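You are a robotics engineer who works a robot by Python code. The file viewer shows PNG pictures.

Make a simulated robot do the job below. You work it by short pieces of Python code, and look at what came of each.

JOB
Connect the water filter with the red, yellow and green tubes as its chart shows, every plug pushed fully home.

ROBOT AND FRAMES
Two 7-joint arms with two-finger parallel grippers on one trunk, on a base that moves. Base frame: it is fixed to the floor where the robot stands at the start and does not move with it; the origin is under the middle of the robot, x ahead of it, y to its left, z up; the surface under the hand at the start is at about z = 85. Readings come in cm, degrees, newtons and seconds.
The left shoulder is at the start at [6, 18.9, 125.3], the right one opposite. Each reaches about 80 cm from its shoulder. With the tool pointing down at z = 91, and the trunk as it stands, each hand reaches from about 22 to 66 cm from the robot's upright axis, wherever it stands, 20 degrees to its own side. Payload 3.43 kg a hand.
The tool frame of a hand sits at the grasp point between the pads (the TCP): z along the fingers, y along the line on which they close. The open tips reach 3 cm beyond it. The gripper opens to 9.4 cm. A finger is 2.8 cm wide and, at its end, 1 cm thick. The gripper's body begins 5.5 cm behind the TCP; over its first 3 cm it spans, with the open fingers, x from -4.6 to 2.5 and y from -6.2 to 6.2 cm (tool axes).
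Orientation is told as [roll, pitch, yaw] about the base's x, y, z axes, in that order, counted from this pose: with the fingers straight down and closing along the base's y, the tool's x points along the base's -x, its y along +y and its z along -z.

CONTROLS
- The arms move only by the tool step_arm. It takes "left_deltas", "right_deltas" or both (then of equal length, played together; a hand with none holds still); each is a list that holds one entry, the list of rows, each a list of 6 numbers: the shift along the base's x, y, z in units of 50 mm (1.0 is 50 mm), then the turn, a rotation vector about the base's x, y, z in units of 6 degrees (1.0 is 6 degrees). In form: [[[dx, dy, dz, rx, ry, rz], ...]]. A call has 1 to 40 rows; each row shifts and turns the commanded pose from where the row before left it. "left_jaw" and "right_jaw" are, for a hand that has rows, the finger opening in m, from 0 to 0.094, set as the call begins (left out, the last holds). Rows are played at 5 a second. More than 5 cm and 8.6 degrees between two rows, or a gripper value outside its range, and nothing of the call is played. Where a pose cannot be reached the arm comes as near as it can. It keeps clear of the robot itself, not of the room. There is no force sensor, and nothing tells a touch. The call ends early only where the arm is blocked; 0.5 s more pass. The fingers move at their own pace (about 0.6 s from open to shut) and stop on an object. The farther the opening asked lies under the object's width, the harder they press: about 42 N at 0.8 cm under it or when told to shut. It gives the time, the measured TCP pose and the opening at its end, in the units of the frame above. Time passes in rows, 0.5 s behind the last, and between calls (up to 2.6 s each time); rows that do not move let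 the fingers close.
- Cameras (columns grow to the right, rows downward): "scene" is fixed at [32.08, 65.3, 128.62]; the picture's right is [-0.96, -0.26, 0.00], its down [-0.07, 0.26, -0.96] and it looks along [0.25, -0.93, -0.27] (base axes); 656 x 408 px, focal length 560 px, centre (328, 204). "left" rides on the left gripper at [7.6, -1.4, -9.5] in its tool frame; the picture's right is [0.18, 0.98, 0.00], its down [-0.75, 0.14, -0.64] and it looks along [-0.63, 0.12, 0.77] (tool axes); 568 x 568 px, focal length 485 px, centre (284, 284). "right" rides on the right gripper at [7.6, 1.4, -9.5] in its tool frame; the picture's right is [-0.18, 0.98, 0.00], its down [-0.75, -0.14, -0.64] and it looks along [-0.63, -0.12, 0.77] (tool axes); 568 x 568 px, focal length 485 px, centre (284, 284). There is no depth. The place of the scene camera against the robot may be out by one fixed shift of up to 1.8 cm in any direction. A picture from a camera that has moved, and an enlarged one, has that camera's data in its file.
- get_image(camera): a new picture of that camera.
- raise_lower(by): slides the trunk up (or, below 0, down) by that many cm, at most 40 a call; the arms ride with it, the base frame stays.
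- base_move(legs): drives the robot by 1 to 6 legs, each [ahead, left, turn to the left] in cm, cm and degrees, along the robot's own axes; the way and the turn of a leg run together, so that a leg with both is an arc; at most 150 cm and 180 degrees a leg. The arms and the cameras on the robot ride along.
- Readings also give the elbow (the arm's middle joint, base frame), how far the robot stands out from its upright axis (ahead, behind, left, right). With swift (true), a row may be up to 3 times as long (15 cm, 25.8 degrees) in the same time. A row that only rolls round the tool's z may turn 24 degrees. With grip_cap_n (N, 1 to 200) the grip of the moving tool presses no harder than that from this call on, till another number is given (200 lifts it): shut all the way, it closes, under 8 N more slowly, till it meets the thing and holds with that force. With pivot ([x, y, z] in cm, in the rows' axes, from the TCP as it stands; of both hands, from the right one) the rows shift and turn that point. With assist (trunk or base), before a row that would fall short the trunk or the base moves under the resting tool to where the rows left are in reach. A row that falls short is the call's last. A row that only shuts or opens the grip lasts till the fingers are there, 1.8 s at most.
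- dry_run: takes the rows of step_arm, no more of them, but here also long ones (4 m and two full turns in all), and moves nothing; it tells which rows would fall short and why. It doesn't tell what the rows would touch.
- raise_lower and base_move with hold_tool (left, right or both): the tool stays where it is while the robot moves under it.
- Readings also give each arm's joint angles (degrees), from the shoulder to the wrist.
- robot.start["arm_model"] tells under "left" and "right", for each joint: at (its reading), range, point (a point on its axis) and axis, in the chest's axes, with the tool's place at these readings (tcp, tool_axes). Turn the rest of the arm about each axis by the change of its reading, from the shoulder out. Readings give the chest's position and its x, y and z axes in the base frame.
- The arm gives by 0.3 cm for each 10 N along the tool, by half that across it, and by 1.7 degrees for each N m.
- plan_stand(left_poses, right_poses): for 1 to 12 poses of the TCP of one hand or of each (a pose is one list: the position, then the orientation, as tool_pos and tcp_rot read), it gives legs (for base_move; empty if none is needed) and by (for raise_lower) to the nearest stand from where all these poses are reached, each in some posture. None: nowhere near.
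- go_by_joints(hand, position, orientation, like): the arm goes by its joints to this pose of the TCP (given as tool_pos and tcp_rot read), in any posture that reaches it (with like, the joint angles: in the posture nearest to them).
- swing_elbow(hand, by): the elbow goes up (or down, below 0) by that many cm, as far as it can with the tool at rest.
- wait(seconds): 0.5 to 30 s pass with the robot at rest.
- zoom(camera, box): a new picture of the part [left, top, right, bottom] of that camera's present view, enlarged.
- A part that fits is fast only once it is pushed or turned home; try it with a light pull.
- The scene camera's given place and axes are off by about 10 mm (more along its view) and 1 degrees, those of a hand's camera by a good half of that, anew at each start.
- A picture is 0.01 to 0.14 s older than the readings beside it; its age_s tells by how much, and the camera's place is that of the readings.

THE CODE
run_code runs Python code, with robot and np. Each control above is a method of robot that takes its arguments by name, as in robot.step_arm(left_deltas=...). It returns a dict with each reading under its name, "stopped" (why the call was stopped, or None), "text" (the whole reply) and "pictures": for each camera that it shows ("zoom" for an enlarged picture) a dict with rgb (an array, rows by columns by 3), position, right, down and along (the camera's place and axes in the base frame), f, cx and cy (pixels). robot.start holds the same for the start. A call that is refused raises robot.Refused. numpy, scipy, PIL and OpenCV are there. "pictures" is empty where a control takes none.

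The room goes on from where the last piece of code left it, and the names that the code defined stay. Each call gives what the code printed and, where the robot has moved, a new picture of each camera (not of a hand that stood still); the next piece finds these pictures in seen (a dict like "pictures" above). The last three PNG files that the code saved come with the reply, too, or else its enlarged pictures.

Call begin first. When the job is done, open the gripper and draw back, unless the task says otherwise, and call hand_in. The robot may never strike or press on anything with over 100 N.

Request:
begin()

```text
The code runs in /workdir/runs/start0.
t: 0.0
left_tool_pos: [34.97, -0.64, 122.09]
left_tcp_rot: [-0.1, 0.0, 0.0]
left_opening: 9.4
left_joint angles: [-34.0, 12.8, 1.3, 110.9, 0.0, 55.0, 34.0]
left_elbow: [14.82, 13.11, 155.08]
right_tool_pos: [27.47, -30.94, 122.44]
right_tcp_rot: [0.1, 0.1, 0.0]
right_opening: 9.36
right_joint angles: [29.3, -9.7, 10.2, 127.0, 0.0, 52.5, -29.3]
right_elbow: [6.81, -19.08, 156.79]
trunk travel left (down, up): [-82.5, 16.5]
robot x, y, heading: [0.23, 0.13, -0.1]
stands out: [40.3, 23.0, 27.9, 37.2]
chest position: [0.05, -0.11, 125.19]
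chest axes: [[1.0, 0.0, -0.0006], [0.0, 1.0, 0.0007], [0.0006, -0.0007, 1.0]]
at 0 s; pictures: scene, right, left
```

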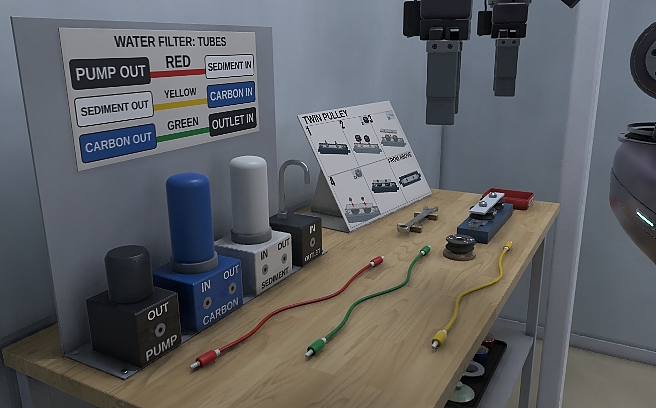

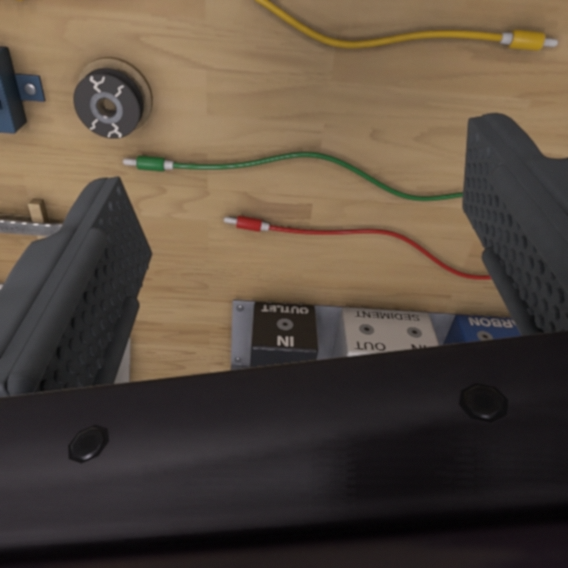

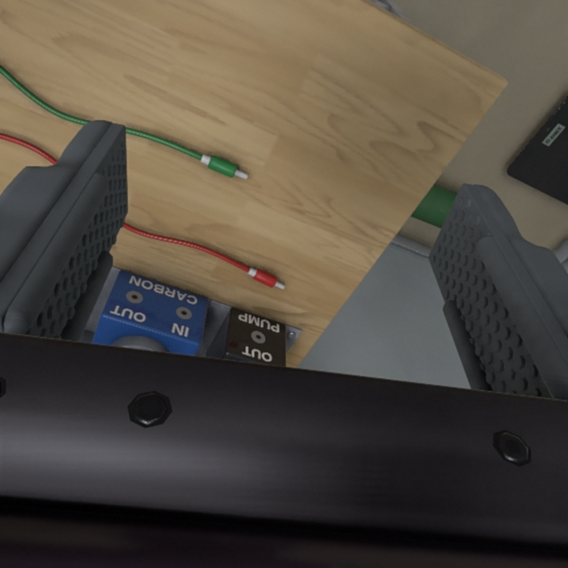

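```python
import json
print(robot.start.keys())
for k,v in robot.start.items():
    if k not in ('pictures',): print(k, v)
for c,p in robot.start['pictures'].items():
    print(c, {k:(np.round(v,4).tolist() if k!='rgb' else v.shape) for k,v in p.items()})
z=robot.zoom(camera='scene', box=[50,20,290,175])
z=robot.zoom(camera='scene', box=[60,200,340,390])
z=robot.zoom(camera='scene', box=[170,200,540,408])
```

```text
dict_keys(['stopped', 'text', 't', 'left_tool_pos', 'left_tcp_rot', 'left_opening', 'left_joint angles', 'left_elbow', 'right_tool_pos', 'right_tcp_rot', 'right_opening', 'right_joint angles', 'right_elbow', 'trunk travel left (down, up)', 'robot x, y, heading', 'stands out', 'chest position', 'chest axes', 'pictures', 'arm_model'])
stopped None
text t: 0.0
left_tool_pos: [34.97, -0.64, 122.09]
left_tcp_rot: [-0.1, 0.0, 0.0]
left_opening: 9.4
left_joint angles: [-34.0, 12.8, 1.3, 110.9, 0.0, 55.0, 34.0]
left_elbow: [14.82, 13.11, 155.08]
right_tool_pos: [27.47, -30.94, 122.44]
right_tcp_rot: [0.1, 0.1, 0.0]
right_opening: 9.36
right_joint angles: [29.3, -9.7, 10.2, 127.0, 0.0, 52.5, -29.3]
right_elbow: [6.81, -19.08, 156.79]
trunk travel left (down, up): [-82.5, 16.5]
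robot x, y, heading: [0.23, 0.13, -0.1]
stands out: [40.3, 23.0, 27.9, 37.2]
chest position: [0.05, -0.11, 125.19]
chest axes: [[1.0, 0.0, -0.0006], [0.0, 1.0, 0.0007], [0.0006, -0.0007, 1.0]]
t 0.0
left_tool_pos [34.97, -0.64, 122.09]
left_tcp_rot [-0.1, 0.0, 0.0]
left_opening 9.4
left_joint angles [-34.0, 12.8, 1.3, 110.9, 0.0, 55.0, 34.0]
left_elbow [14.82, 13.11, 155.08]
right_tool_pos [27.47, -30.94, 122.44]
right_tcp_rot [0.1, 0.1, 0.0]
right_opening 9.36
right_joint angles [29.3, -9.7, 10.2, 127.0, 0.0, 52.5, -29.3]
right_elbow [6.81, -19.08, 156.79]
trunk travel left (down, up) [-82.5, 16.5]
robot x, y, heading [0.23, 0.13, -0.1]
stands out [40.3, 23.0, 27.9, 37.2]
chest position [0.05, -0.11, 125.19]
chest axes [[1.0, 0.0, -0.0006], [0.0, 1.0, 0.0007], [0.0006, -0.0007, 1.0]]
arm_model {'left': {'at': [-34.03, 12.82, 1.31, 110.87, 0.0, 55.01, 34.03], 'range': [[-129.0, 129.0], [-18.0, 155.0], [-26.0, 95.0], [2.0, 147.0], [-164.0, 164.0], [-115.0, 55.0], [-172.0, 172.0]], 'point': [[5.93, 18.97, -9.97], [5.92, 18.97, 0.03], [8.83, 17.01, 15.51], [14.82, 12.97, 30.07], [22.35, 7.89, 27.95], [34.84, -0.55, 17.42], [34.84, -0.56, 10.42]], 'axis': [[-0.0006, 0.0007, 1.0], [0.5596, 0.8287, -0.0002], [0.5596, 0.8287, -0.0002], [0.5596, 0.8287, -0.0002], [-0.6792, 0.4588, 0.5728], [0.5597, 0.8287, -0.0002], [-0.0006, 0.0006, 1.0]], 'slides': [False, False, False, False, False, False, False], 'tcp': [34.85, -0.56, -3.08], 'tool_axes': [[-1.0, 0.0001, -0.0006], [0.0001, 1.0, -0.0006], [0.0006, -0.0006, -1.0]]}, 'right': {'at': [29.25, -9.68, 10.22, 126.97, -0.01, 52.49, -29.25], 'range': [[-129.0, 129.0], [-18.0, 155.0], [-26.0, 95.0], [2.0, 147.0], [-164.0, 164.0], [-115.0, 55.0], [-172.0, 172.0]], 'point': [[5.93, -18.8, -9.94], [5.92, -18.79, 0.06], [3.58, -17.48, 15.7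], [6.73, -19.23, 31.55], [14.56, -23.62, 29.04], [27.3, -30.76, 17.85], [27.3, -30.76, 10.85]], 'axis': [[0.0006, -0.0007, -1.0], [0.4886, 0.8725, -0.0003], [0.4886, 0.8725, -0.0003], [0.4886, 0.8725, -0.0003], [0.6925, -0.3881, -0.6082], [0.4886, 0.8725, -0.0004], [0.0006, -0.0008, -1.0]], 'slides': [False, False, False, False, False, False, False], 'tcp': [27.31, -30.78, -2.65], 'tool_axes': [[-1.0, -0.0001, -0.0006], [-0.0001, 1.0, -0.0008], [0.0006, -0.0008, -1.0]]}}
scene {'position': [32.08, 65.3, 128.62], 'right': [-0.9649, -0.2624, 0.0], 'down': [-0.07, 0.2576, -0.9637], 'along': [0.2529, -0.9299, -0.2669], 'f': 560.5, 'cx': 328.0, 'cy': 204.0, 'age_s': 0.094, 'rgb': (408, 656, 3)}
right {'position': [19.79, -29.56, 132.13], 'right': [0.1863, 0.9825, 0.0011], 'down': [0.7535, -0.1436, 0.6416], 'along': [0.6305, -0.1186, -0.7671], 'f': 485.2, 'cx': 284.0, 'cy': 284.0, 'age_s': 0.028, 'rgb': (568, 568, 3)}
left {'position': [27.31, -2.21, 131.5], 'right': [-0.1844, 0.9828, 0.0022], 'down': [0.754, 0.14, 0.6418], 'along': [0.6305, 0.1201, -0.7668], 'f': 485.2, 'cx': 284.0, 'cy': 284.0, 'age_s': 0.038, 'rgb': (568, 568, 3)}
at 0 s; pictures: 002_zoom.png, 003_zoom.png, 004_zoom.png
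```

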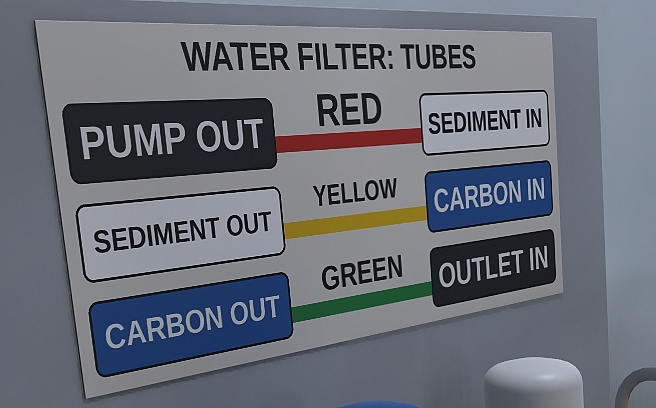

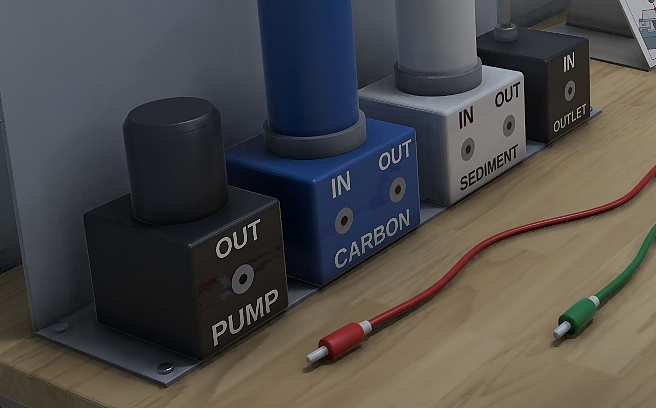

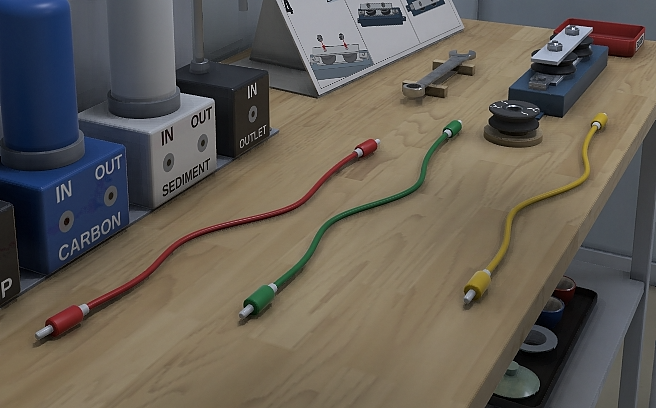

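```python
from scipy.spatial.transform import Rotation as Rot
import cv2
from PIL import Image
def ray(p,u,v):
    d=np.array(p['along'])+np.array(p['right'])*(u-p['cx'])/p['f']+np.array(p['down'])*(v-p['cy'])/p['f']
    return np.array(p['position'],float), d/np.linalg.norm(d)
def onz(p,u,v,z):
    o,d=ray(p,u,v); return o+d*(z-o[2])/d[2]
def proj(p,X):
    r=np.array(X,float)-np.array(p['position']); z=r@np.array(p['along'])
    return np.array([p['cx']+p['f']*(r@np.array(p['right']))/z, p['cy']+p['f']*(r@np.array(p['down']))/z])
def tri(obs):
    A=np.zeros((3,3));b=np.zeros(3)
    for p,u,v in obs:
        o,d=ray(p,u,v);M=np.eye(3)-np.outer(d,d);A+=M;b+=M@o
    X=np.linalg.solve(A,b)
    return X,[np.round(proj(p,X)-[u,v],1).tolist() for p,u,v in obs]
np.set_printoptions(precision=2,suppress=True)
P0=robot.start['pictures']; S,Rr,L=P0['scene'],P0['right'],P0['left']
print('pump',tri([(S,160,329),(L,258,337)]))
print('carb in',tri([(S,206,302),(L,184,313)]))
print('carb out',tri([(S,230,288),(L,135,297),(Rr,486,336)]))
print('sed in',tri([(S,265,269),(Rr,414,331)]))
print('sed out',tri([(S,282,258),(Rr,367,329)]))
print('outlet',tri([(S,312,242),(Rr,285,325)]))
print('red L',tri([(S,207,358),(L,265,278)]))
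print('green L',tri([(S,317,346),(L,224,167)]))
print('red R',tri([(S,377,260),(Rr,249,223)]))
print('green R',tri([(S,425,250),(Rr,150,163)]))
print('yel L',tri([(S,440,337),(Rr,528,40)]))
for n,(u,v) in dict(yelR=(508,245),yelL=(440,337),pul=(460,250),c1=(559,203),c2=(3,350),e=(445,407)).items(): print(n,onz(S,u,v,85.7))
print(onz(L,507,80,85), onz(L,297,368,85),onz(L,370,0,85))
```

```text
pump (array([72.52,  2.89, 89.78]), [[6.6, 7.0], [-1.1, 10.8]])
carb in (array([70.12, -6.51, 89.85]), [[6.6, 6.7], [-1.5, 12.1]])
carb out (array([ 68.71, -12.51,  89.48]), [[7.1, 8.0], [-2.7, 10.8], [1.6, 3.6]])
sed in (array([ 66.58, -21.62,  89.95]), [[4.2, 4.9], [1.2, 9.2]])
sed out (array([ 65.33, -27.4 ,  89.93]), [[4.5, 5.2], [1.2, 10.3]])
outlet (array([ 62.5 , -37.36,  90.05]), [[4.1, 4.5], [1.0, 9.9]])
red L (array([65.65,  2.55, 86.25]), [[6.8, 6.1], [-1.3, 10.3]])
green L (array([51.48, -3.94, 86.89]), [[7.2, 4.5], [-1.7, 12.1]])
red R (array([ 49.12, -38.9 ,  87.06]), [[5.4, 4.0], [1.3, 12.0]])
green R (array([ 40.24, -47.01,  87.28]), [[6.0, 3.3], [2.4, 14.2]])
yel L (array([ 34.89, -11.1 ,  87.25]), [[5.4, 2.3], [-1.2, 10.8]])
yelR [ 24.18 -61.32  85.7 ]
yelL [ 35.85 -14.48  85.7 ]
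pul [ 34.55 -55.1   85.7 ]
c1 [   8.67 -102.78   85.7 ]
c2 [97.89  6.41 85.7 ]
e [33.9   3.19 85.7 ]
[37.58 20.82 85.  ] [80.94  9.89 85.  ] [33.68  6.44 85.  ]
at 0 s; pictures: none, as the robot has not moved
```

```python
R0=np.diag([-1.,1,-1])
def Rm(rpy): return Rot.from_euler('xyz',rpy,degrees=True).as_matrix()@R0
def rpy(R): return Rot.from_matrix(R@R0).as_euler('xyz',degrees=True)
ST=dict(robot.start)
def upd(r):
    global ST
    for k,v in r.items():
        if k not in('pictures',): ST[k]=v
    return r
def pose(h): return np.array(ST[h+'_tool_pos'],float),Rm(ST[h+'_tcp_rot'])
def rows_between(p0,Ra,p1,Rb,step=3.0,ang=6.0,nmin=1):
    rv=Rot.from_matrix(Rb@Ra.T).as_rotvec(degrees=True); d=np.array(p1,float)-p0
    n=int(max(nmin,np.ceil(np.linalg.norm(d)/step),np.ceil(np.linalg.norm(rv)/ang)))
    return [list(map(float,np.r_[d/n/5,rv/n/6]))]*n
def path_rows(h,wps,step=3.0,ang=6.0,start=None):
    p,R=start if start is not None else pose(h); rows=[]
    for q,o in wps:
        Rb=Rm(o) if np.ndim(o)==1 else o
        rows+=rows_between(p,R,q,Rb,step,ang); p,R=np.array(q,float),Rb
    return rows
def show(h=None):
    for k in (['left','right'] if h is None else [h]):
        print(k,ST[k+'_tool_pos'],ST[k+'_tcp_rot'],'open',ST[k+'_opening'],'j',ST[k+'_joint angles'],'elb',ST[k+'_elbow'])
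    print('t',ST['t'],'stopped',ST['stopped'],'chest',ST['chest position'])
z=robot.zoom(camera='scene', box=[380,0,580,130])
z=robot.zoom(camera='right', box=[200,190,300,260])
z=robot.zoom(camera='left', box=[220,250,320,350])
print([m for m in dir(robot) if not m.startswith('_')])
r=robot.dry_run(left_deltas=[path_rows('left',[([50,-5,100],[0,-30,-14])],step=10,ang=20)])
print(r['text'])
```

```text
['Refused', 'start']
every row is in reach
at 0 s; pictures: scene, 005_zoom.png, 006_zoom.png, 007_zoom.png
```

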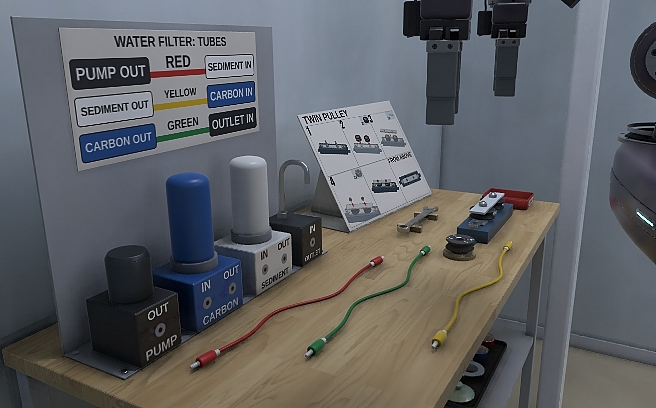

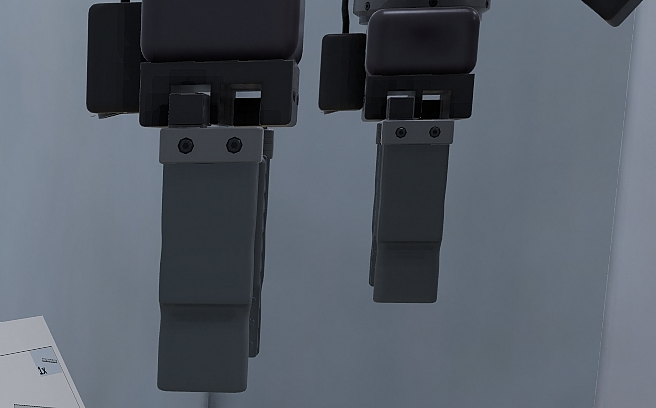

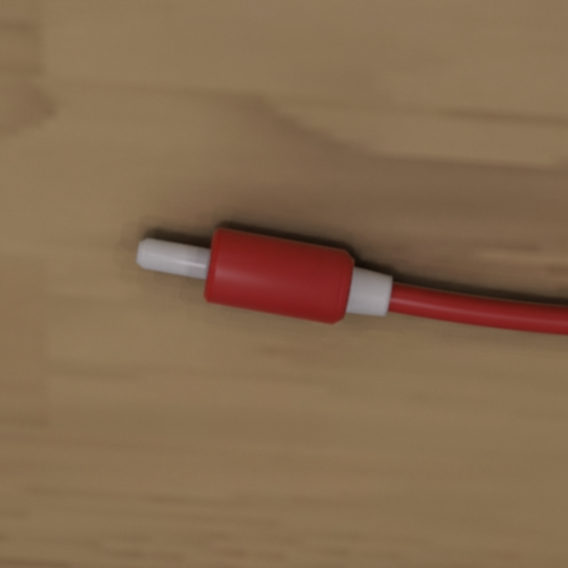

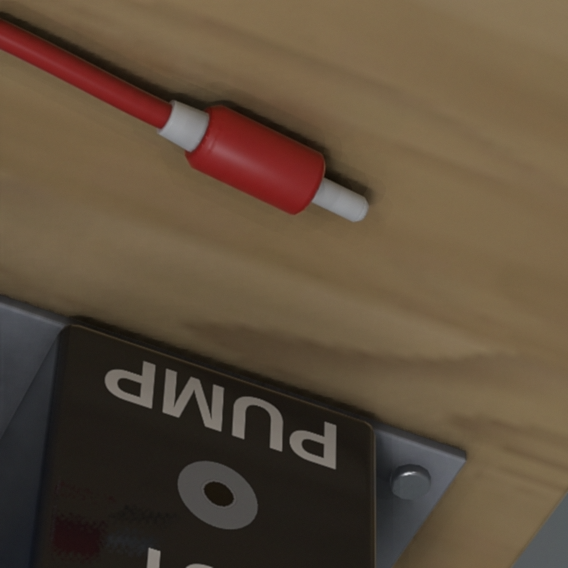

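```python
def go(h,wps,jaw=None,step=3.0,ang=6.0,dry=True,verbose=True,**kw):
    rows=path_rows(h,wps,step,ang)
    if dry:
        for_dry=path_rows(h,wps,max(step,5),max(ang,10))
        d=robot.dry_run(**{h+'_deltas':[for_dry]})
        if 'every row is in reach' not in d['text']:
            print('DRY:',d['text']); return None
    r=None
    for i in range(0,len(rows),40):
        a={h+'_deltas':[rows[i:i+40]]}
        if jaw is not None: a[h+'_jaw']=jaw
        r=upd(robot.step_arm(**a,**kw))
        if r['stopped']: print('STOPPED',r['stopped']); break
    if verbose: show(h)
    return r
def pic(c):
    r=robot.get_image(camera=c); return r['pictures'][c]
def zoom(c,box):
    r=robot.zoom(camera=c,box=[int(round(b)) for b in box]); return r['pictures']['zoom']
def save(p,name):
    Image.fromarray(np.asarray(p['rgb'] if isinstance(p,dict) else p).astype(np.uint8)).save(name)
r=go('left',[([52,-2,102],[0,-25,-14])])
print(r['text'])
print({k:v for k,v in r['pictures']['left'].items() if k!='rgb'})
```

```text
left [51.86, -2.06, 102.02] [0.3, -24.8, -13.8] open 9.4 j [-26.7, 37.3, 24.7, 87.6, -43.0, 8.3, 54.4] elb [28.66, 7.61, 142.38]
t 2.9 stopped None chest [0.16, -0.02, 125.14]
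t: 2.9
left_tool_pos: [51.86, -2.06, 102.02]
left_tcp_rot: [0.3, -24.8, -13.8]
left_opening: 9.4
left_joint angles: [-26.7, 37.3, 24.7, 87.6, -43.0, 8.3, 54.4]
left_elbow: [28.66, 7.61, 142.38]
right_tool_pos: [27.64, -31.03, 122.47]
right_tcp_rot: [0.2, 0.2, 0.0]
right_opening: 9.36
right_joint angles: [29.2, -9.6, 10.2, 126.8, 0.0, 52.6, -29.2]
right_elbow: [6.81, -19.47, 156.6]
left joints allow a turn about the tool's z of: [250.0, -140.0]
trunk travel left (down, up): [-82.5, 16.5]
robot x, y, heading: [0.23, 0.13, -0.1]
stands out: [55.7, 23.0, 27.6, 37.2]
chest position: [0.16, -0.02, 125.14]
chest axes: [[1.0, 0.0, -0.0012], [0.0, 1.0, 0.0009], [0.0012, -0.0009, 1.0]]
Traceback (most recent call last):
  File "code4", line 25, in <module>
    print({k:v for k,v in r['pictures']['left'].items() if k!='rgb'})
                          ~~~~~~~~~~~~~^^^^^^^^
KeyError: 'left'
at 3 s; pictures: scene, left
```

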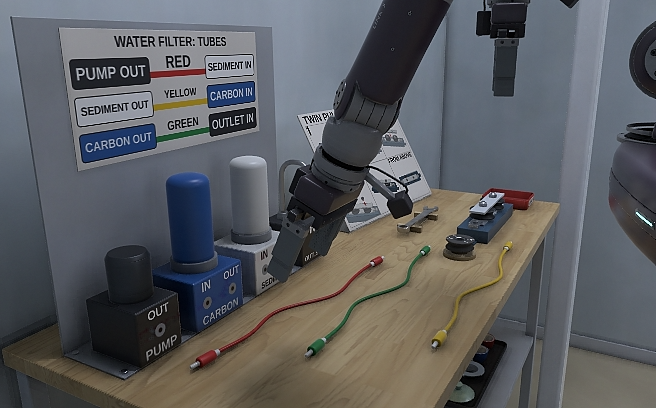

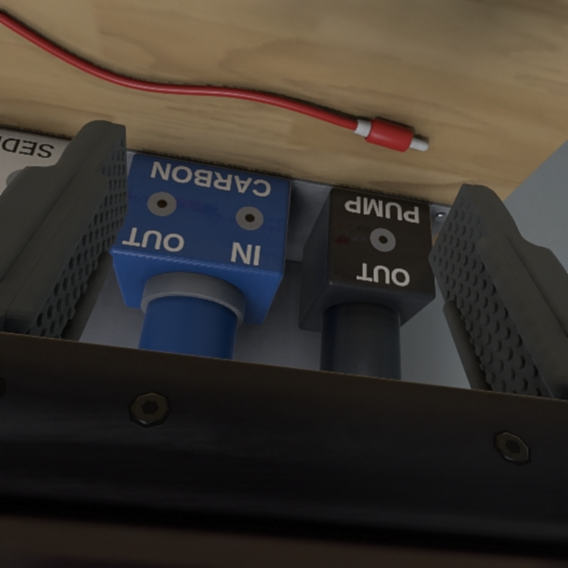

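```python
p=seen['left']; print({k:v for k,v in p.items() if k!='rgb'})
def camrel(p,h):
    t,R=pose(h); return R.T@(np.array(p['position'])-t), R.T@np.array([p['right'],p['down'],p['along']]).T
np.set_printoptions(precision=3,suppress=True)
print(camrel(p,'left'))
def zat(c,uv,w=95):
    W,H=(656,408) if c=='scene' else (568,568)
    hh=w*H/W
    l=min(max(uv[0]-w/2,0),W-w); t=min(max(uv[1]-hh/2,0),H-hh)
    return zoom(c,[l,t,l+w,t+hh])
za=zat('left',(382,239)); zb=zat('left',(249,217)); zc=zat('left',(395,135))
print({k:v for k,v in za.items() if k!='rgb'})
```

```text
{'position': array([ 41.21,  -0.94, 107.49]), 'right': array([ 0.07,  0.99, -0.07]), 'down': array([0.43, 0.04, 0.9 ]), 'along': array([ 0.9 , -0.1 , -0.43]), 'f': 485.2, 'cx': 284.0, 'cy': 284.0, 'age_s': 0.042}
(array([ 7.337, -1.403, -9.423]), array([[ 0.184, -0.753, -0.632],
       [ 0.983,  0.142,  0.117],
       [ 0.001, -0.643,  0.766]]))
{'position': array([ 41.21,  -0.94, 107.49]), 'right': array([ 0.071,  0.995, -0.074]), 'down': array([0.434, 0.036, 0.9  ]), 'along': array([ 0.898, -0.096, -0.429]), 'f': 2870.9, 'cx': -295.8, 'cy': 550.2, 'age_s': 0.042}
at 3 s; pictures: 013_zoom.png, 014_zoom.png, 015_zoom.png
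```

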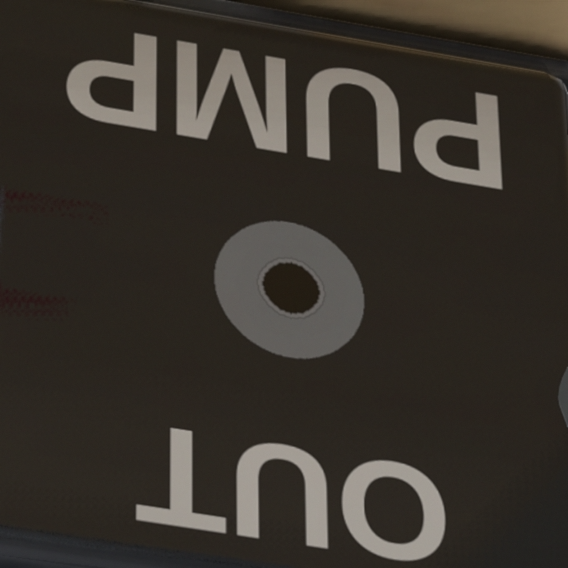

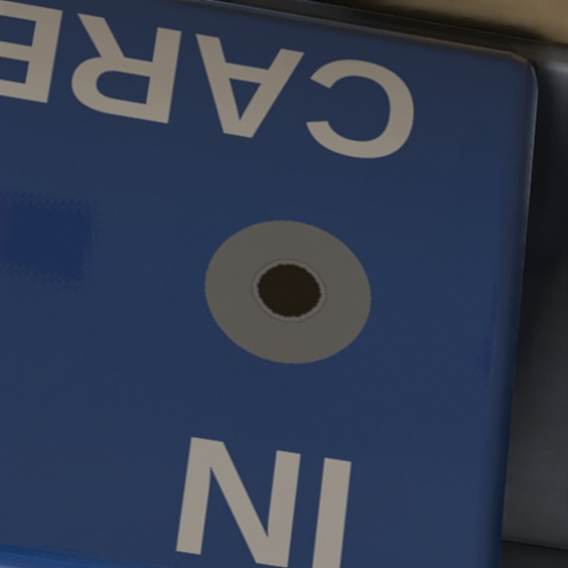

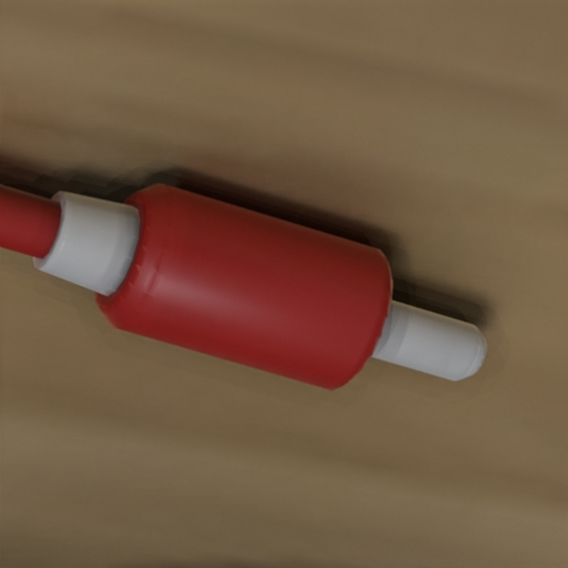

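```python
from scipy import ndimage as ndi
def find_socket(z,rad_px,near=None):
    g=cv2.GaussianBlur(np.asarray(z['rgb']).astype(np.float32).mean(2),(0,0),1.2)
    H,W=g.shape; near=np.array([W/2,H/2]) if near is None else np.array(near)
    best=None
    for th in np.arange(25,130,6):
        lab,n=ndi.label(g<th)
        for i,sl in enumerate(ndi.find_objects(lab)):
            hh=sl[0].stop-sl[0].start; ww=sl[1].stop-sl[1].start
            if not(0.8*rad_px<max(hh,ww)/2*1.1<1.5*rad_px): continue
            m=ndi.binary_fill_holes(lab[sl]==i+1).astype(np.uint8)
            cs,_=cv2.findContours(np.pad(m,1),cv2.RETR_EXTERNAL,cv2.CHAIN_APPROX_NONE)
            c=max(cs,key=len)
            if len(c)<20: continue
            (x,y),(a,b),an=cv2.fitEllipse(c)
            x+=sl[1].start-1;y+=sl[0].start-1
            fill=m.sum()/(np.pi*a*b/4)
            if not 0.95<fill<1.15: continue
            # ring test
            t=np.linspace(0,2*np.pi,72,endpoint=False);ca,sa=np.cos(np.radians(an)),np.sin(np.radians(an))
            ex=a/2*np.cos(t)*ca-b/2*np.sin(t)*sa; ey=a/2*np.cos(t)*sa+b/2*np.sin(t)*ca
            v=np.array([ndi.map_coordinates(g,[y+k*ey,x+k*ex],order=1,mode='nearest') for k in (1.5,1.8,2.1)])
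            if v.std()>0.1*v.mean(): continue
            sc=v.std()/v.mean()+np.linalg.norm([x,y]-near)/5000+abs(th-(v.mean()+g[int(y),int(x)])/2)/300
            if best is None or sc<best[0]: best=(sc,x,y,ex,ey)
    if best is None: return None
    _,x,y,ex,ey=best
    rgb=cv2.GaussianBlur(np.asarray(z['rgb']).astype(np.float32),(0,0),1.0)
    ks=np.linspace(2.0,3.1,111); pts=[]
    for dx,dy in zip(ex,ey):
        pr=np.array([ndi.map_coordinates(rgb[...,c],[y+ks*dy,x+ks*dx],order=1,mode='nearest') for c in range(3)])
        gr=np.linalg.norm(ndi.gaussian_filter1d(pr,2,axis=1,order=1),axis=0); k=ks[np.argmax(gr)]
        pts.append([x+k*dx,y+k*dy])
    pts=np.array(pts,np.float32); e=cv2.fitEllipse(pts)
    return dict(hole=np.array([x+.5,y+.5]),ring=np.array(e[0])+.5,axes=e[1],hax=2*np.hypot(ex,ey).max())
SK={'pump':[72.5,2.9,89.8],'cin':[70.1,-6.5,89.8],'cout':[68.7,-12.4,89.8],'sin':[66.5,-21.6,89.8],'sout':[65.1,-27.4,89.8],'oin':[62.6,-37.3,89.8]}
SK={k:np.array(v) for k,v in SK.items()}
VIEWS=[]
def vis_hand(c,uv):
    u,v=uv
    if not(15<u<553 and 15<v<330+0.11*(u if c=='left' else 568-u)-12): return False
    if c=='right': u=568-u
    if u<140 and v>105: return False
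    if u>415 and v>170: return False
    return True
def survey(c,names=None,check=True):
    p=pic(c); obs={}
    for k,X in SK.items():
        if names and k not in names: continue
        uv=proj(p,X)
        if check and c!='scene' and not vis_hand(c,uv): continue
        z=zat(c,uv,95 if c!='scene' else 110)
        d=np.linalg.norm(X-p['position'])
        s=find_socket(z,0.32*z['f']/d)
        if s is None: print(k,'not found');continue
        obs[k]=dict(xy=(s['ring']-[z['cx'],z['cy']])/z['f'],hxy=(s['hole']-[z['cx'],z['cy']])/z['f'],size=max(s['axes'])/z['f'])
        print(k,'ring-hole',s['ring']-s['hole'],'dia',round(max(s['axes'])/z['f']*d,3),round(s['hax']/z['f']*d,3),'off',(s['ring']-proj(z,X)).round())
    v=dict(cam=c,pos=np.array(z['position']) if obs else p['position'],Rc=np.array([p['right'],p['down'],p['along']]).T,obs=obs,tcp=pose(c) if c!='scene' else None)
    VIEWS.append(v); return v
v=survey('left')
for wp in [([53,-10,98],[0,-30,-14]),([52,-20,99],[0,-30,-14])]:
    go('left',[wp]); upd(robot.wait(seconds=0.5)); show('left'); survey('left')
```

```text
pump ring-hole [-2.004  1.775] dia 1.988 0.727 off [-11. -83.]
cin ring-hole [-1.082  1.649] dia 1.958 0.714 off [-19. -88.]
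cout ring-hole [-0.807  1.716] dia 2.075 0.76 off [-21. -96.]
left [53.03, -9.82, 98.14] [-0.1, -29.9, -14.3] open 9.4 j [-35.2, 41.5, 40.8, 62.1, -55.3, 12.4, 73.0] elb [27.85, 3.36, 135.8]
t 4.1 stopped None chest [0.12, -0.01, 125.14]
left [53.06, -9.86, 98.13] [-0.1, -29.9, -14.3] open 9.4 j [-35.2, 41.6, 40.8, 62.1, -55.3, 12.4, 73.0] elb [27.85, 3.36, 135.8]
t 4.6 stopped None chest [0.14, -0.04, 125.14]
cin ring-hole [-1.853  1.283] dia 1.996 0.733 off [  -9. -103.]
cout ring-hole [-1.487  1.452] dia 1.969 0.719 off [ -14. -112.]
left [51.99, -20.12, 98.94] [0.3, -30.4, -14.0] open 9.4 j [-45.6, 56.1, 24.6, 54.1, -40.9, 24.2, 66.4] elb [26.53, -1.94, 133.21]
t 6.4 stopped None chest [0.22, -0.1, 125.16]
left [52.02, -20.11, 98.97] [0.2, -30.4, -13.9] open 9.4 j [-45.6, 56.1, 24.6, 54.1, -40.9, 24.2, 66.4] elb [26.53, -1.94, 133.21]
t 6.9 stopped None chest [0.23, -0.08, 125.16]
sin ring-hole [-1.881  2.221] dia 1.99 0.731 off [  52. -126.]
sout ring-hole [-1.214  2.431] dia 2.079 0.768 off [  29. -138.]
at 7 s; pictures: scene, left, 025_zoom.png, 030_zoom.png, 031_zoom.png
```

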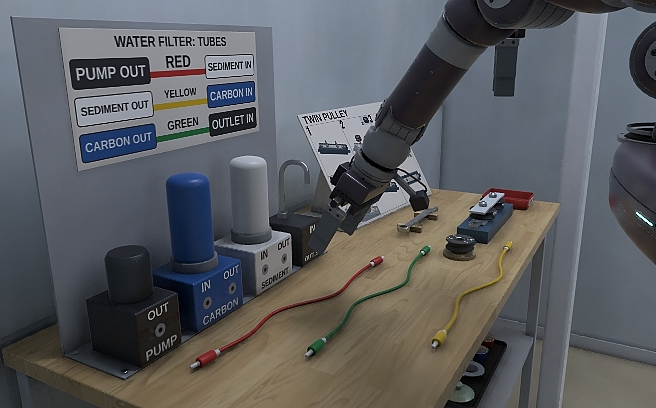

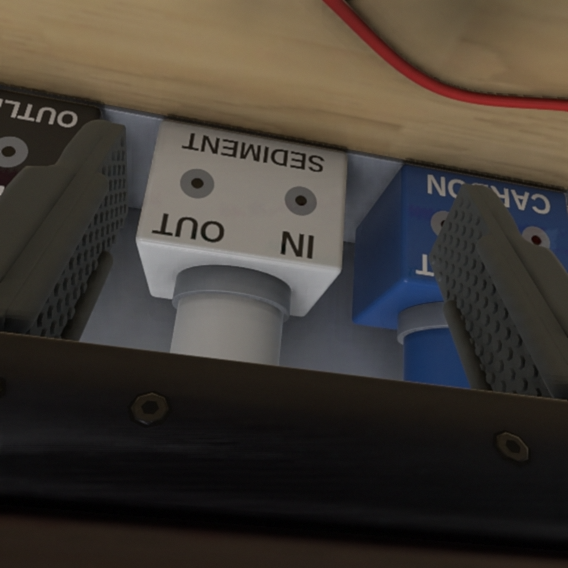

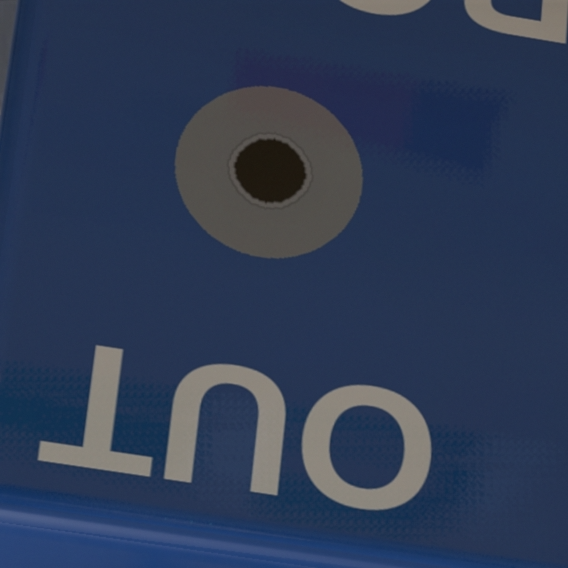

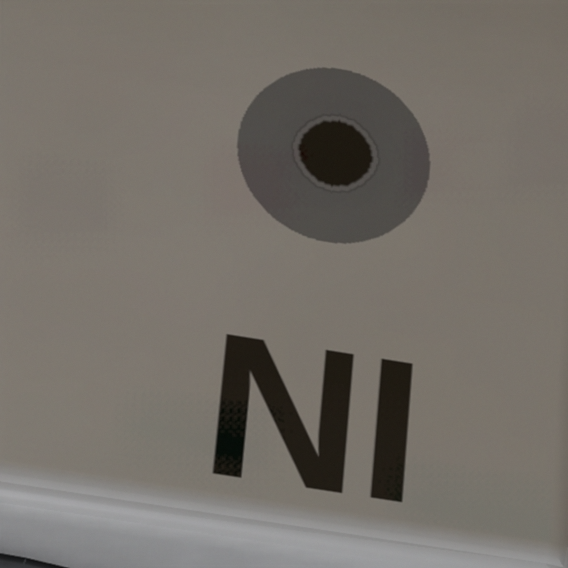

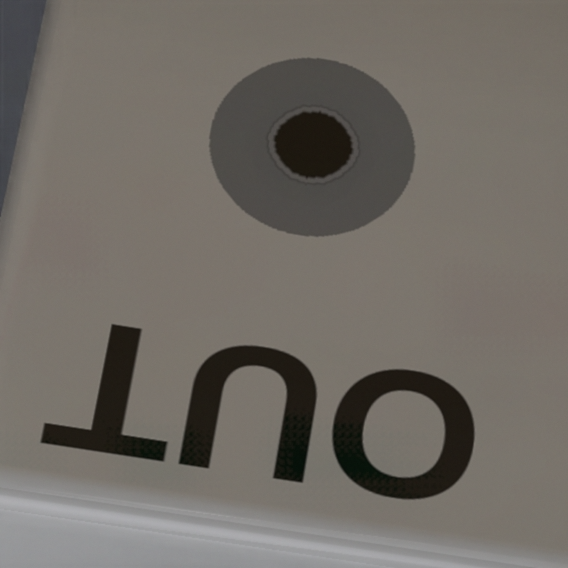

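```python
def survey2(c):
    p=pic(c); names=[k for k,X in SK.items() if 30<proj(p,X)[0]<540 and 30<proj(p,X)[1]<370]
    return survey(c,names,check=False) if names else None
for wp in [([50,-24,102],[0,-28,-35]),([52,-12,106],[0,-25,-45]),([56,-4,104],[0,-8,-30]),([56,-10,103],[0,-10,15]),([54,-8,100],[0,-30,20]),([48,-10,104],[0,-40,-14]),([55,0,97],[0,-30,-14])]:
    r=go('left',[wp],verbose=False)
    if r is None: continue
    upd(robot.wait(seconds=0.5)); show('left'); survey2('left')
```

```text
left [50.07, -23.98, 102.08] [-0.4, -27.9, -35.1] open 9.4 j [-45.9, 56.8, 13.9, 61.7, -13.8, 20.3, 22.5] elb [26.32, -2.28, 136.04]
t 8.8 stopped None chest [0.23, -0.09, 125.16]
sin ring-hole [-0.687  0.794] dia 2.268 0.827 off [  29. -138.]
sout ring-hole [0.095 2.679] dia 2.055 0.754 off [   7. -135.]
oin ring-hole [0.813 1.872] dia 2.022 0.738 off [ -12. -131.]
left [52.07, -12.0, 105.89] [0.0, -24.9, -44.6] open 9.4 j [-31.8, 41.0, 19.2, 77.2, 16.8, 18.9, -27.6] elb [28.02, 5.32, 142.28]
t 10.8 stopped None chest [0.1, -0.06, 125.31]
cout ring-hole [0.477 2.239] dia 2.252 0.83 off [ -16. -106.]
sin ring-hole [1.124 2.487] dia 2.023 0.737 off [   4. -111.]
sout ring-hole [1.567 2.209] dia 2.001 0.733 off [ -12. -107.]
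oin ring-hole [-2.593  0.315] dia 1.703 0.651 off [ 16. 148.]
left [55.96, -3.98, 103.95] [0.1, -8.0, -30.5] open 9.4 j [-24.3, 53.4, 10.6, 64.8, 1.0, 43.1, -6.8] elb [32.09, 7.23, 138.61]
t 12.6 stopped None chest [0.14, -0.06, 125.31]
pump ring-hole [-0.031 -2.439] dia 1.949 0.692 off [-215.   86.]
cin ring-hole [-0.32   2.641] dia 1.935 0.712 off [ -28. -101.]
cout ring-hole [0.036 2.573] dia 1.944 0.715 off [ -27. -108.]
sin ring-hole [-0.074 -2.392] dia 1.982 0.717 off [278.  15.]
left [55.85, -9.96, 103.17] [0.3, -9.9, 15.1] open 9.4 j [-32.7, 63.0, 6.4, 52.7, -9.5, 51.6, 53.4] elb [31.39, 2.6, 134.49]
t 15.1 stopped None chest [0.24, -0.16, 125.21]
pump ring-hole [-3.23   1.319] dia 1.972 0.713 off [ 15. -95.]
cin ring-hole [-3.146  1.226] dia 1.958 0.712 off [  11. -116.]
cout ring-hole [-3.459  1.524] dia 2.11 0.77 off [  16. -136.]
left [54.08, -7.93, 99.75] [-0.3, -30.1, 20.2] open 9.4 j [-38.3, 51.1, 23.6, 65.0, -50.1, 33.6, 99.5] elb [28.51, 1.33, 136.31]
t 16.7 stopped None chest [0.22, -0.16, 125.21]
pump ring-hole [-3.535  0.407] dia 1.953 0.703 off [  5. -93.]
cin ring-hole [-3.788  0.205] dia 2.086 0.754 off [  -5. -118.]
cout ring-hole [ 0.256 -1.243] dia 1.61 0.638 off [ 69. -13.]
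left [47.79, -10.13, 104.2] [0.0, -39.8, -14.2] open 9.4 j [-41.5, 19.6, 55.5, 73.0, -105.0, 17.8, 127.4] elb [22.13, 4.62, 141.36]
t 18.9 stopped None chest [0.08, -0.2, 125.37]
pump ring-hole [-2.564  1.025] dia 2.183 0.791 off [ 17. -96.]
cin ring-hole [-1.558  0.926] dia 2.053 0.744 off [   6. -101.]
code6:18: RuntimeWarning: divide by zero encountered in divide
  fill=m.sum()/(np.pi*a*b/4)
cout ring-hole [-1.214  0.969] dia 2.047 0.745 off [   4. -108.]
sin ring-hole [-0.578  1.5  ] dia 2.175 0.793 off [  24. -114.]
sout ring-hole [-0.     1.695] dia 2.36 0.847 off [   5. -124.]
left [55.08, 0.11, 97.04] [0.0, -30.3, -14.1] open 9.4 j [-22.5, 38.5, 42.8, 69.9, -106.3, 4.4, 113.7] elb [30.3, 8.81, 136.78]
t 20.8 stopped None chest [0.22, -0.0, 125.48]
pump ring-hole [-2.2    1.441] dia 1.968 0.718 off [  -5. -109.]
cin ring-hole [-1.048  1.458] dia 1.997 0.737 off [ -19. -116.]
cout not found
at 21 s; pictures: scene, left, 090_zoom.png, 091_zoom.png, 092_zoom.png
```

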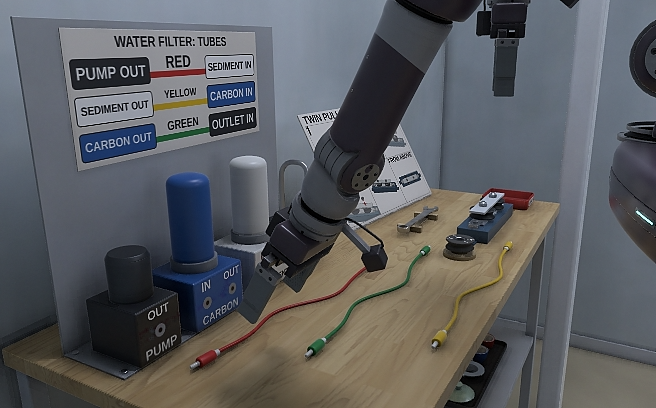

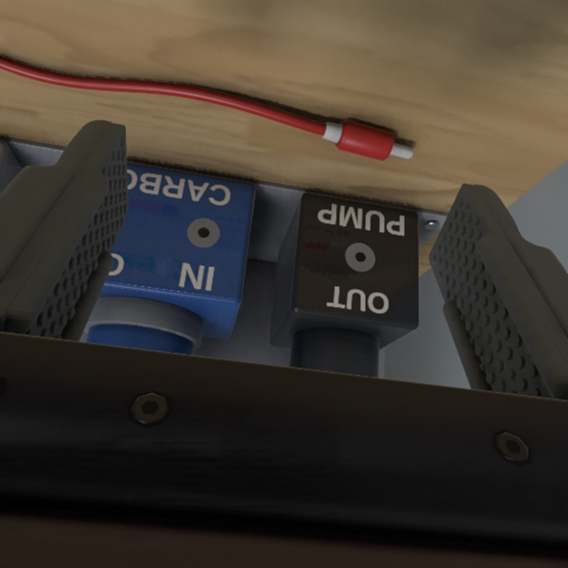

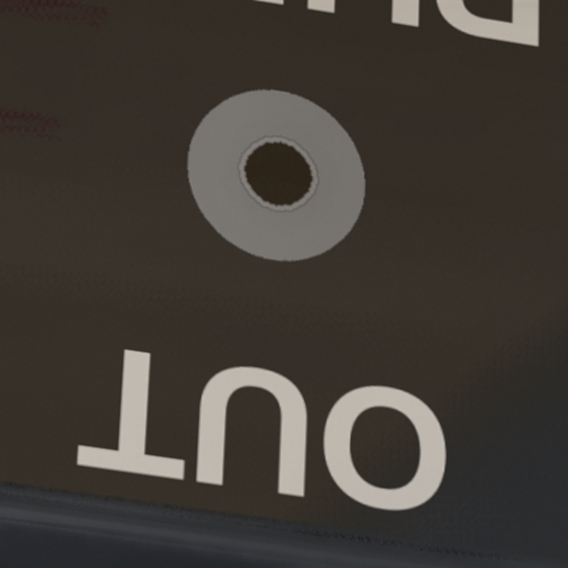

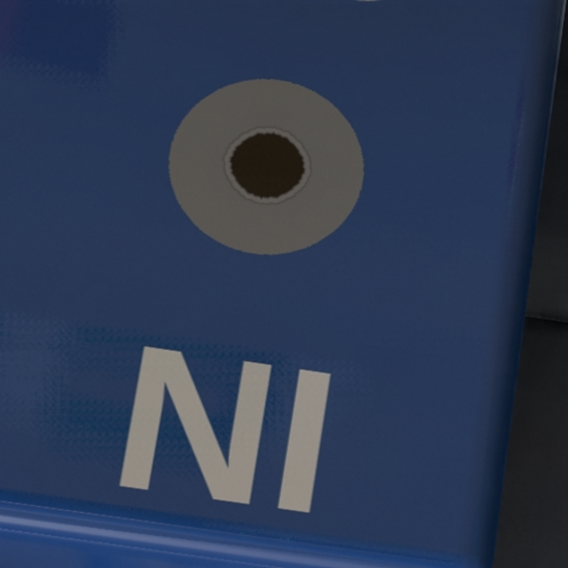

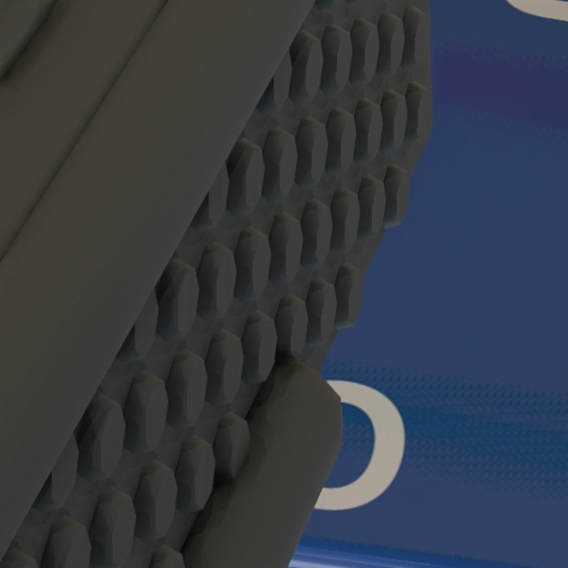

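```python
from scipy.optimize import least_squares
def vproj(v,X):
    r=v['Rc'].T@(X-v['pos']); return r[:2]/r[2]
for i,v in enumerate(VIEWS):
    for k in list(v['obs']):
        e=(v['obs'][k]['xy']-vproj(v,SK[k]))*2870
        if not(-150<e[1]<-75 and abs(e[0])<65): print('drop',i,k); del v['obs'][k]
names=list(SK)
def orth(M):
    U,_,Vt=np.linalg.svd(M); return U@Vt
def BA(cams,sp=0.07,sr=0.1,src='cam',pr=True):
    vs=[v for v in VIEWS if v['cam'] in cams and v['obs']]
    def unpack(x):
        X={k:x[3*i:3*i+3] for i,k in enumerate(names)}; o=18
        C={c:x[o+6*i:o+6*i+6] for i,c in enumerate(cams)}; o+=6*len(cams)
        return X,C,x[o:].reshape(-1,6)
    def res(x):
        X,C,N=unpack(x); out=[]
        for v,n in zip(vs,N):
            c=C[v['cam']]; Rc=orth(v['Rc']); pos=v['pos']
            pos=pos+Rc@c[:3]+n[:3]; Rc=Rot.from_rotvec(n[3:],degrees=True).as_matrix()@Rc@Rot.from_rotvec(c[3:],degrees=True).as_matrix()
            for k,o in v['obs'].items():
                r=Rc.T@(X[k]-pos); out+=list((r[:2]/r[2]-o['xy'])*2870/1.0)
            s=(sp,sr) if v['cam']!='scene' else (1e-3,1e-3)
            out+=list(n[:3]/s[0])+list(n[3:]/s[1])
        for c in cams: out+=list(C[c][:3]/(0.6 if c!='scene' else 1.2))+list(C[c][3:]/(0.6 if c!='scene' else 1))
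        zs=np.array([X[k][2] for k in names]); out+=list((zs-zs.mean())/0.02)
        return np.array(out)
    x0=np.r_[np.concatenate([SK[k] for k in names]),np.zeros(6*len(cams)+6*len(vs))]
    s=least_squares(res,x0); X,C,N=unpack(s.x)
    cov=np.linalg.inv(s.jac.T@s.jac); sd=np.sqrt(np.diag(cov))
    if pr:
        print('cost',2*s.cost,'dof',len(s.fun)-len(s.x))
        for i,k in enumerate(names): print(k,X[k],sd[3*i:3*i+3])
        for i,c in enumerate(cams): print(c,C[c],sd[18+6*i:24+6*i])
        print(N)
    return X,C,N
X,C,N=BA(['left'])
for v in VIEWS:
    t,R=v['tcp']; print(R.T@(v['pos']-t), Rot.from_matrix((R.T@v['Rc'])@(VIEWS[0]['tcp'][1].T@VIEWS[0]['Rc']).T).as_rotvec(degrees=True))
```

```text
drop 4 oin
drop 5 pump
drop 5 sin
drop 7 cout
cost 14.025579118744833 dof 42
pump [72.051  2.464 89.446] [0.128 0.124 0.183]
cin [69.577 -6.891 89.447] [0.107 0.113 0.183]
cout [ 68.053 -12.692  89.439] [0.107 0.11  0.183]
sin [ 65.723 -21.403  89.445] [0.117 0.114 0.182]
sout [ 64.176 -27.213  89.45 ] [0.131 0.122 0.183]
oin [ 61.559 -36.967  89.446] [0.156 0.157 0.184]
left [-0.061  0.524  0.216 -0.009 -0.34   0.113] [0.13  0.172 0.116 0.186 0.206 0.134]
[[-0.051  0.025 -0.045  0.047  0.072  0.005]
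 [ 0.022  0.024 -0.036  0.01   0.024  0.018]
 [ 0.016 -0.074 -0.002 -0.038 -0.006 -0.061]
 [-0.012  0.067  0.022  0.061 -0.018  0.043]
 [ 0.006 -0.027 -0.048 -0.015  0.038  0.008]
 [ 0.023  0.018  0.037  0.002 -0.046  0.019]
 [ 0.028 -0.008  0.008 -0.024 -0.023 -0.   ]
 [-0.028  0.054 -0.012  0.041  0.022  0.052]
 [-0.013 -0.04   0.03  -0.029 -0.026 -0.063]
 [ 0.009 -0.041  0.044 -0.028 -0.045 -0.036]]
[ 7.337 -1.403 -9.423] [ 0. -0. -0.]
[ 7.669 -1.548 -9.437] [-0.067 -0.065 -0.014]
[ 7.751 -1.455 -9.538] [-0.126  0.039 -0.024]
[ 7.649 -1.653 -9.436] [-0.184  0.006  0.029]
[ 7.684 -1.443 -9.619] [-0.096  0.092 -0.03 ]
[ 7.655 -1.541 -9.41 ] [-0.108  0.121 -0.121]
[ 7.689 -1.418 -9.399] [ 0.105  0.06  -0.021]
[ 7.552 -1.605 -9.606] [-0.028  0.181  0.086]
[ 7.629 -1.353 -9.389] [-0.127 -0.017 -0.033]
[ 7.586 -1.376 -9.344] [-0.092  0.168 -0.034]
at 21 s; pictures: none, as the robot has not moved
```

```python
for sp,sr in [(0.002,0.005),(0.02,0.03),(0.04,0.05)]:
    print(sp,sr); X,C,N=BA(['left'],sp,sr)
```

```text
0.002 0.005
cost 1151.4509890442228 dof 42
pump [72.161  2.492 89.372] [0.024 0.019 0.029]
cin [69.608 -6.916 89.414] [0.015 0.018 0.029]
cout [ 67.994 -12.7    89.48 ] [0.017 0.018 0.03 ]
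sin [ 65.736 -21.408  89.408] [0.023 0.017 0.031]
sout [ 64.169 -27.225  89.426] [0.026 0.018 0.031]
oin [ 61.544 -37.091  89.42 ] [0.035 0.032 0.036]
left [ 0.037  0.519  0.129 -0.02  -0.533  0.031] [0.028 0.034 0.018 0.052 0.05  0.024]
[[-0.004  0.004 -0.006  0.012  0.027  0.011]
 [-0.001  0.001 -0.002  0.002  0.006  0.003]
 [-0.001 -0.007  0.    -0.011  0.001 -0.019]
 [ 0.001  0.006  0.     0.012 -0.003  0.017]
 [-0.001 -0.001 -0.002  0.002  0.008 -0.003]
 [ 0.003  0.001  0.002 -0.    -0.012  0.004]
 [ 0.002 -0.001  0.001 -0.002 -0.008 -0.006]
 [-0.003  0.005 -0.001  0.007  0.008  0.017]
 [ 0.002 -0.005  0.004 -0.011 -0.018 -0.017]
 [ 0.001 -0.003  0.003 -0.006 -0.011 -0.009]]
0.02 0.03
cost 110.27595604432581 dof 42
pump [72.072  2.488 89.49 ] [0.048 0.053 0.076]
cin [69.596 -6.874 89.499] [0.036 0.05  0.077]
cout [ 68.071 -12.676  89.496] [0.038 0.048 0.077]
sin [ 65.735 -21.39   89.5  ] [0.045 0.047 0.077]
sout [ 64.181 -27.202  89.509] [0.051 0.049 0.077]
oin [ 61.579 -36.967  89.499] [0.064 0.062 0.079]
left [-0.031  0.63   0.186  0.075 -0.368  0.088] [0.072 0.08  0.044 0.113 0.115 0.058]
[[-0.032  0.025 -0.048  0.033  0.075  0.02 ]
 [-0.003  0.02  -0.021  0.011  0.024  0.02 ]
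 [-0.005 -0.065  0.007 -0.038 -0.004 -0.064]
 [ 0.008  0.053  0.004  0.039 -0.011  0.052]
 [-0.01  -0.011 -0.022  0.001  0.029 -0.01 ]
 [ 0.026  0.018  0.02   0.009 -0.04   0.024]
 [ 0.017 -0.013  0.01  -0.01  -0.023 -0.015]
 [-0.022  0.047 -0.008  0.029  0.02   0.055]
 [ 0.009 -0.04   0.025 -0.026 -0.039 -0.057]
 [ 0.011 -0.035  0.033 -0.024 -0.04  -0.035]]
0.04 0.05
cost 37.683904995305014 dof 42
pump [72.063  2.474 89.483] [0.076 0.081 0.118]
cin [69.588 -6.883 89.486] [0.062 0.075 0.119]
cout [ 68.065 -12.685  89.478] [0.063 0.072 0.119]
sin [ 65.728 -21.398  89.485] [0.071 0.073 0.118]
sout [ 64.176 -27.208  89.492] [0.08  0.077 0.118]
oin [ 61.568 -36.965  89.485] [0.097 0.097 0.12 ]
left [-0.042  0.586  0.198  0.03  -0.364  0.106] [0.096 0.116 0.071 0.143 0.151 0.087]
[[-0.045  0.029 -0.054  0.034  0.061  0.011]
 [ 0.006  0.025 -0.03   0.009  0.02   0.016]
 [ 0.003 -0.078  0.004 -0.031 -0.004 -0.052]
 [ 0.001  0.068  0.011  0.039 -0.01   0.042]
 [-0.006 -0.018 -0.037 -0.004  0.028 -0.002]
 [ 0.03   0.021  0.03   0.005 -0.035  0.02 ]
 [ 0.022 -0.013  0.012 -0.013 -0.018 -0.007]
 [-0.027  0.058 -0.01   0.028  0.017  0.045]
 [ 0.    -0.048  0.031 -0.022 -0.028 -0.052]
 [ 0.015 -0.043  0.043 -0.022 -0.036 -0.03 ]]
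at 21 s; pictures: none, as the robot has not moved
```

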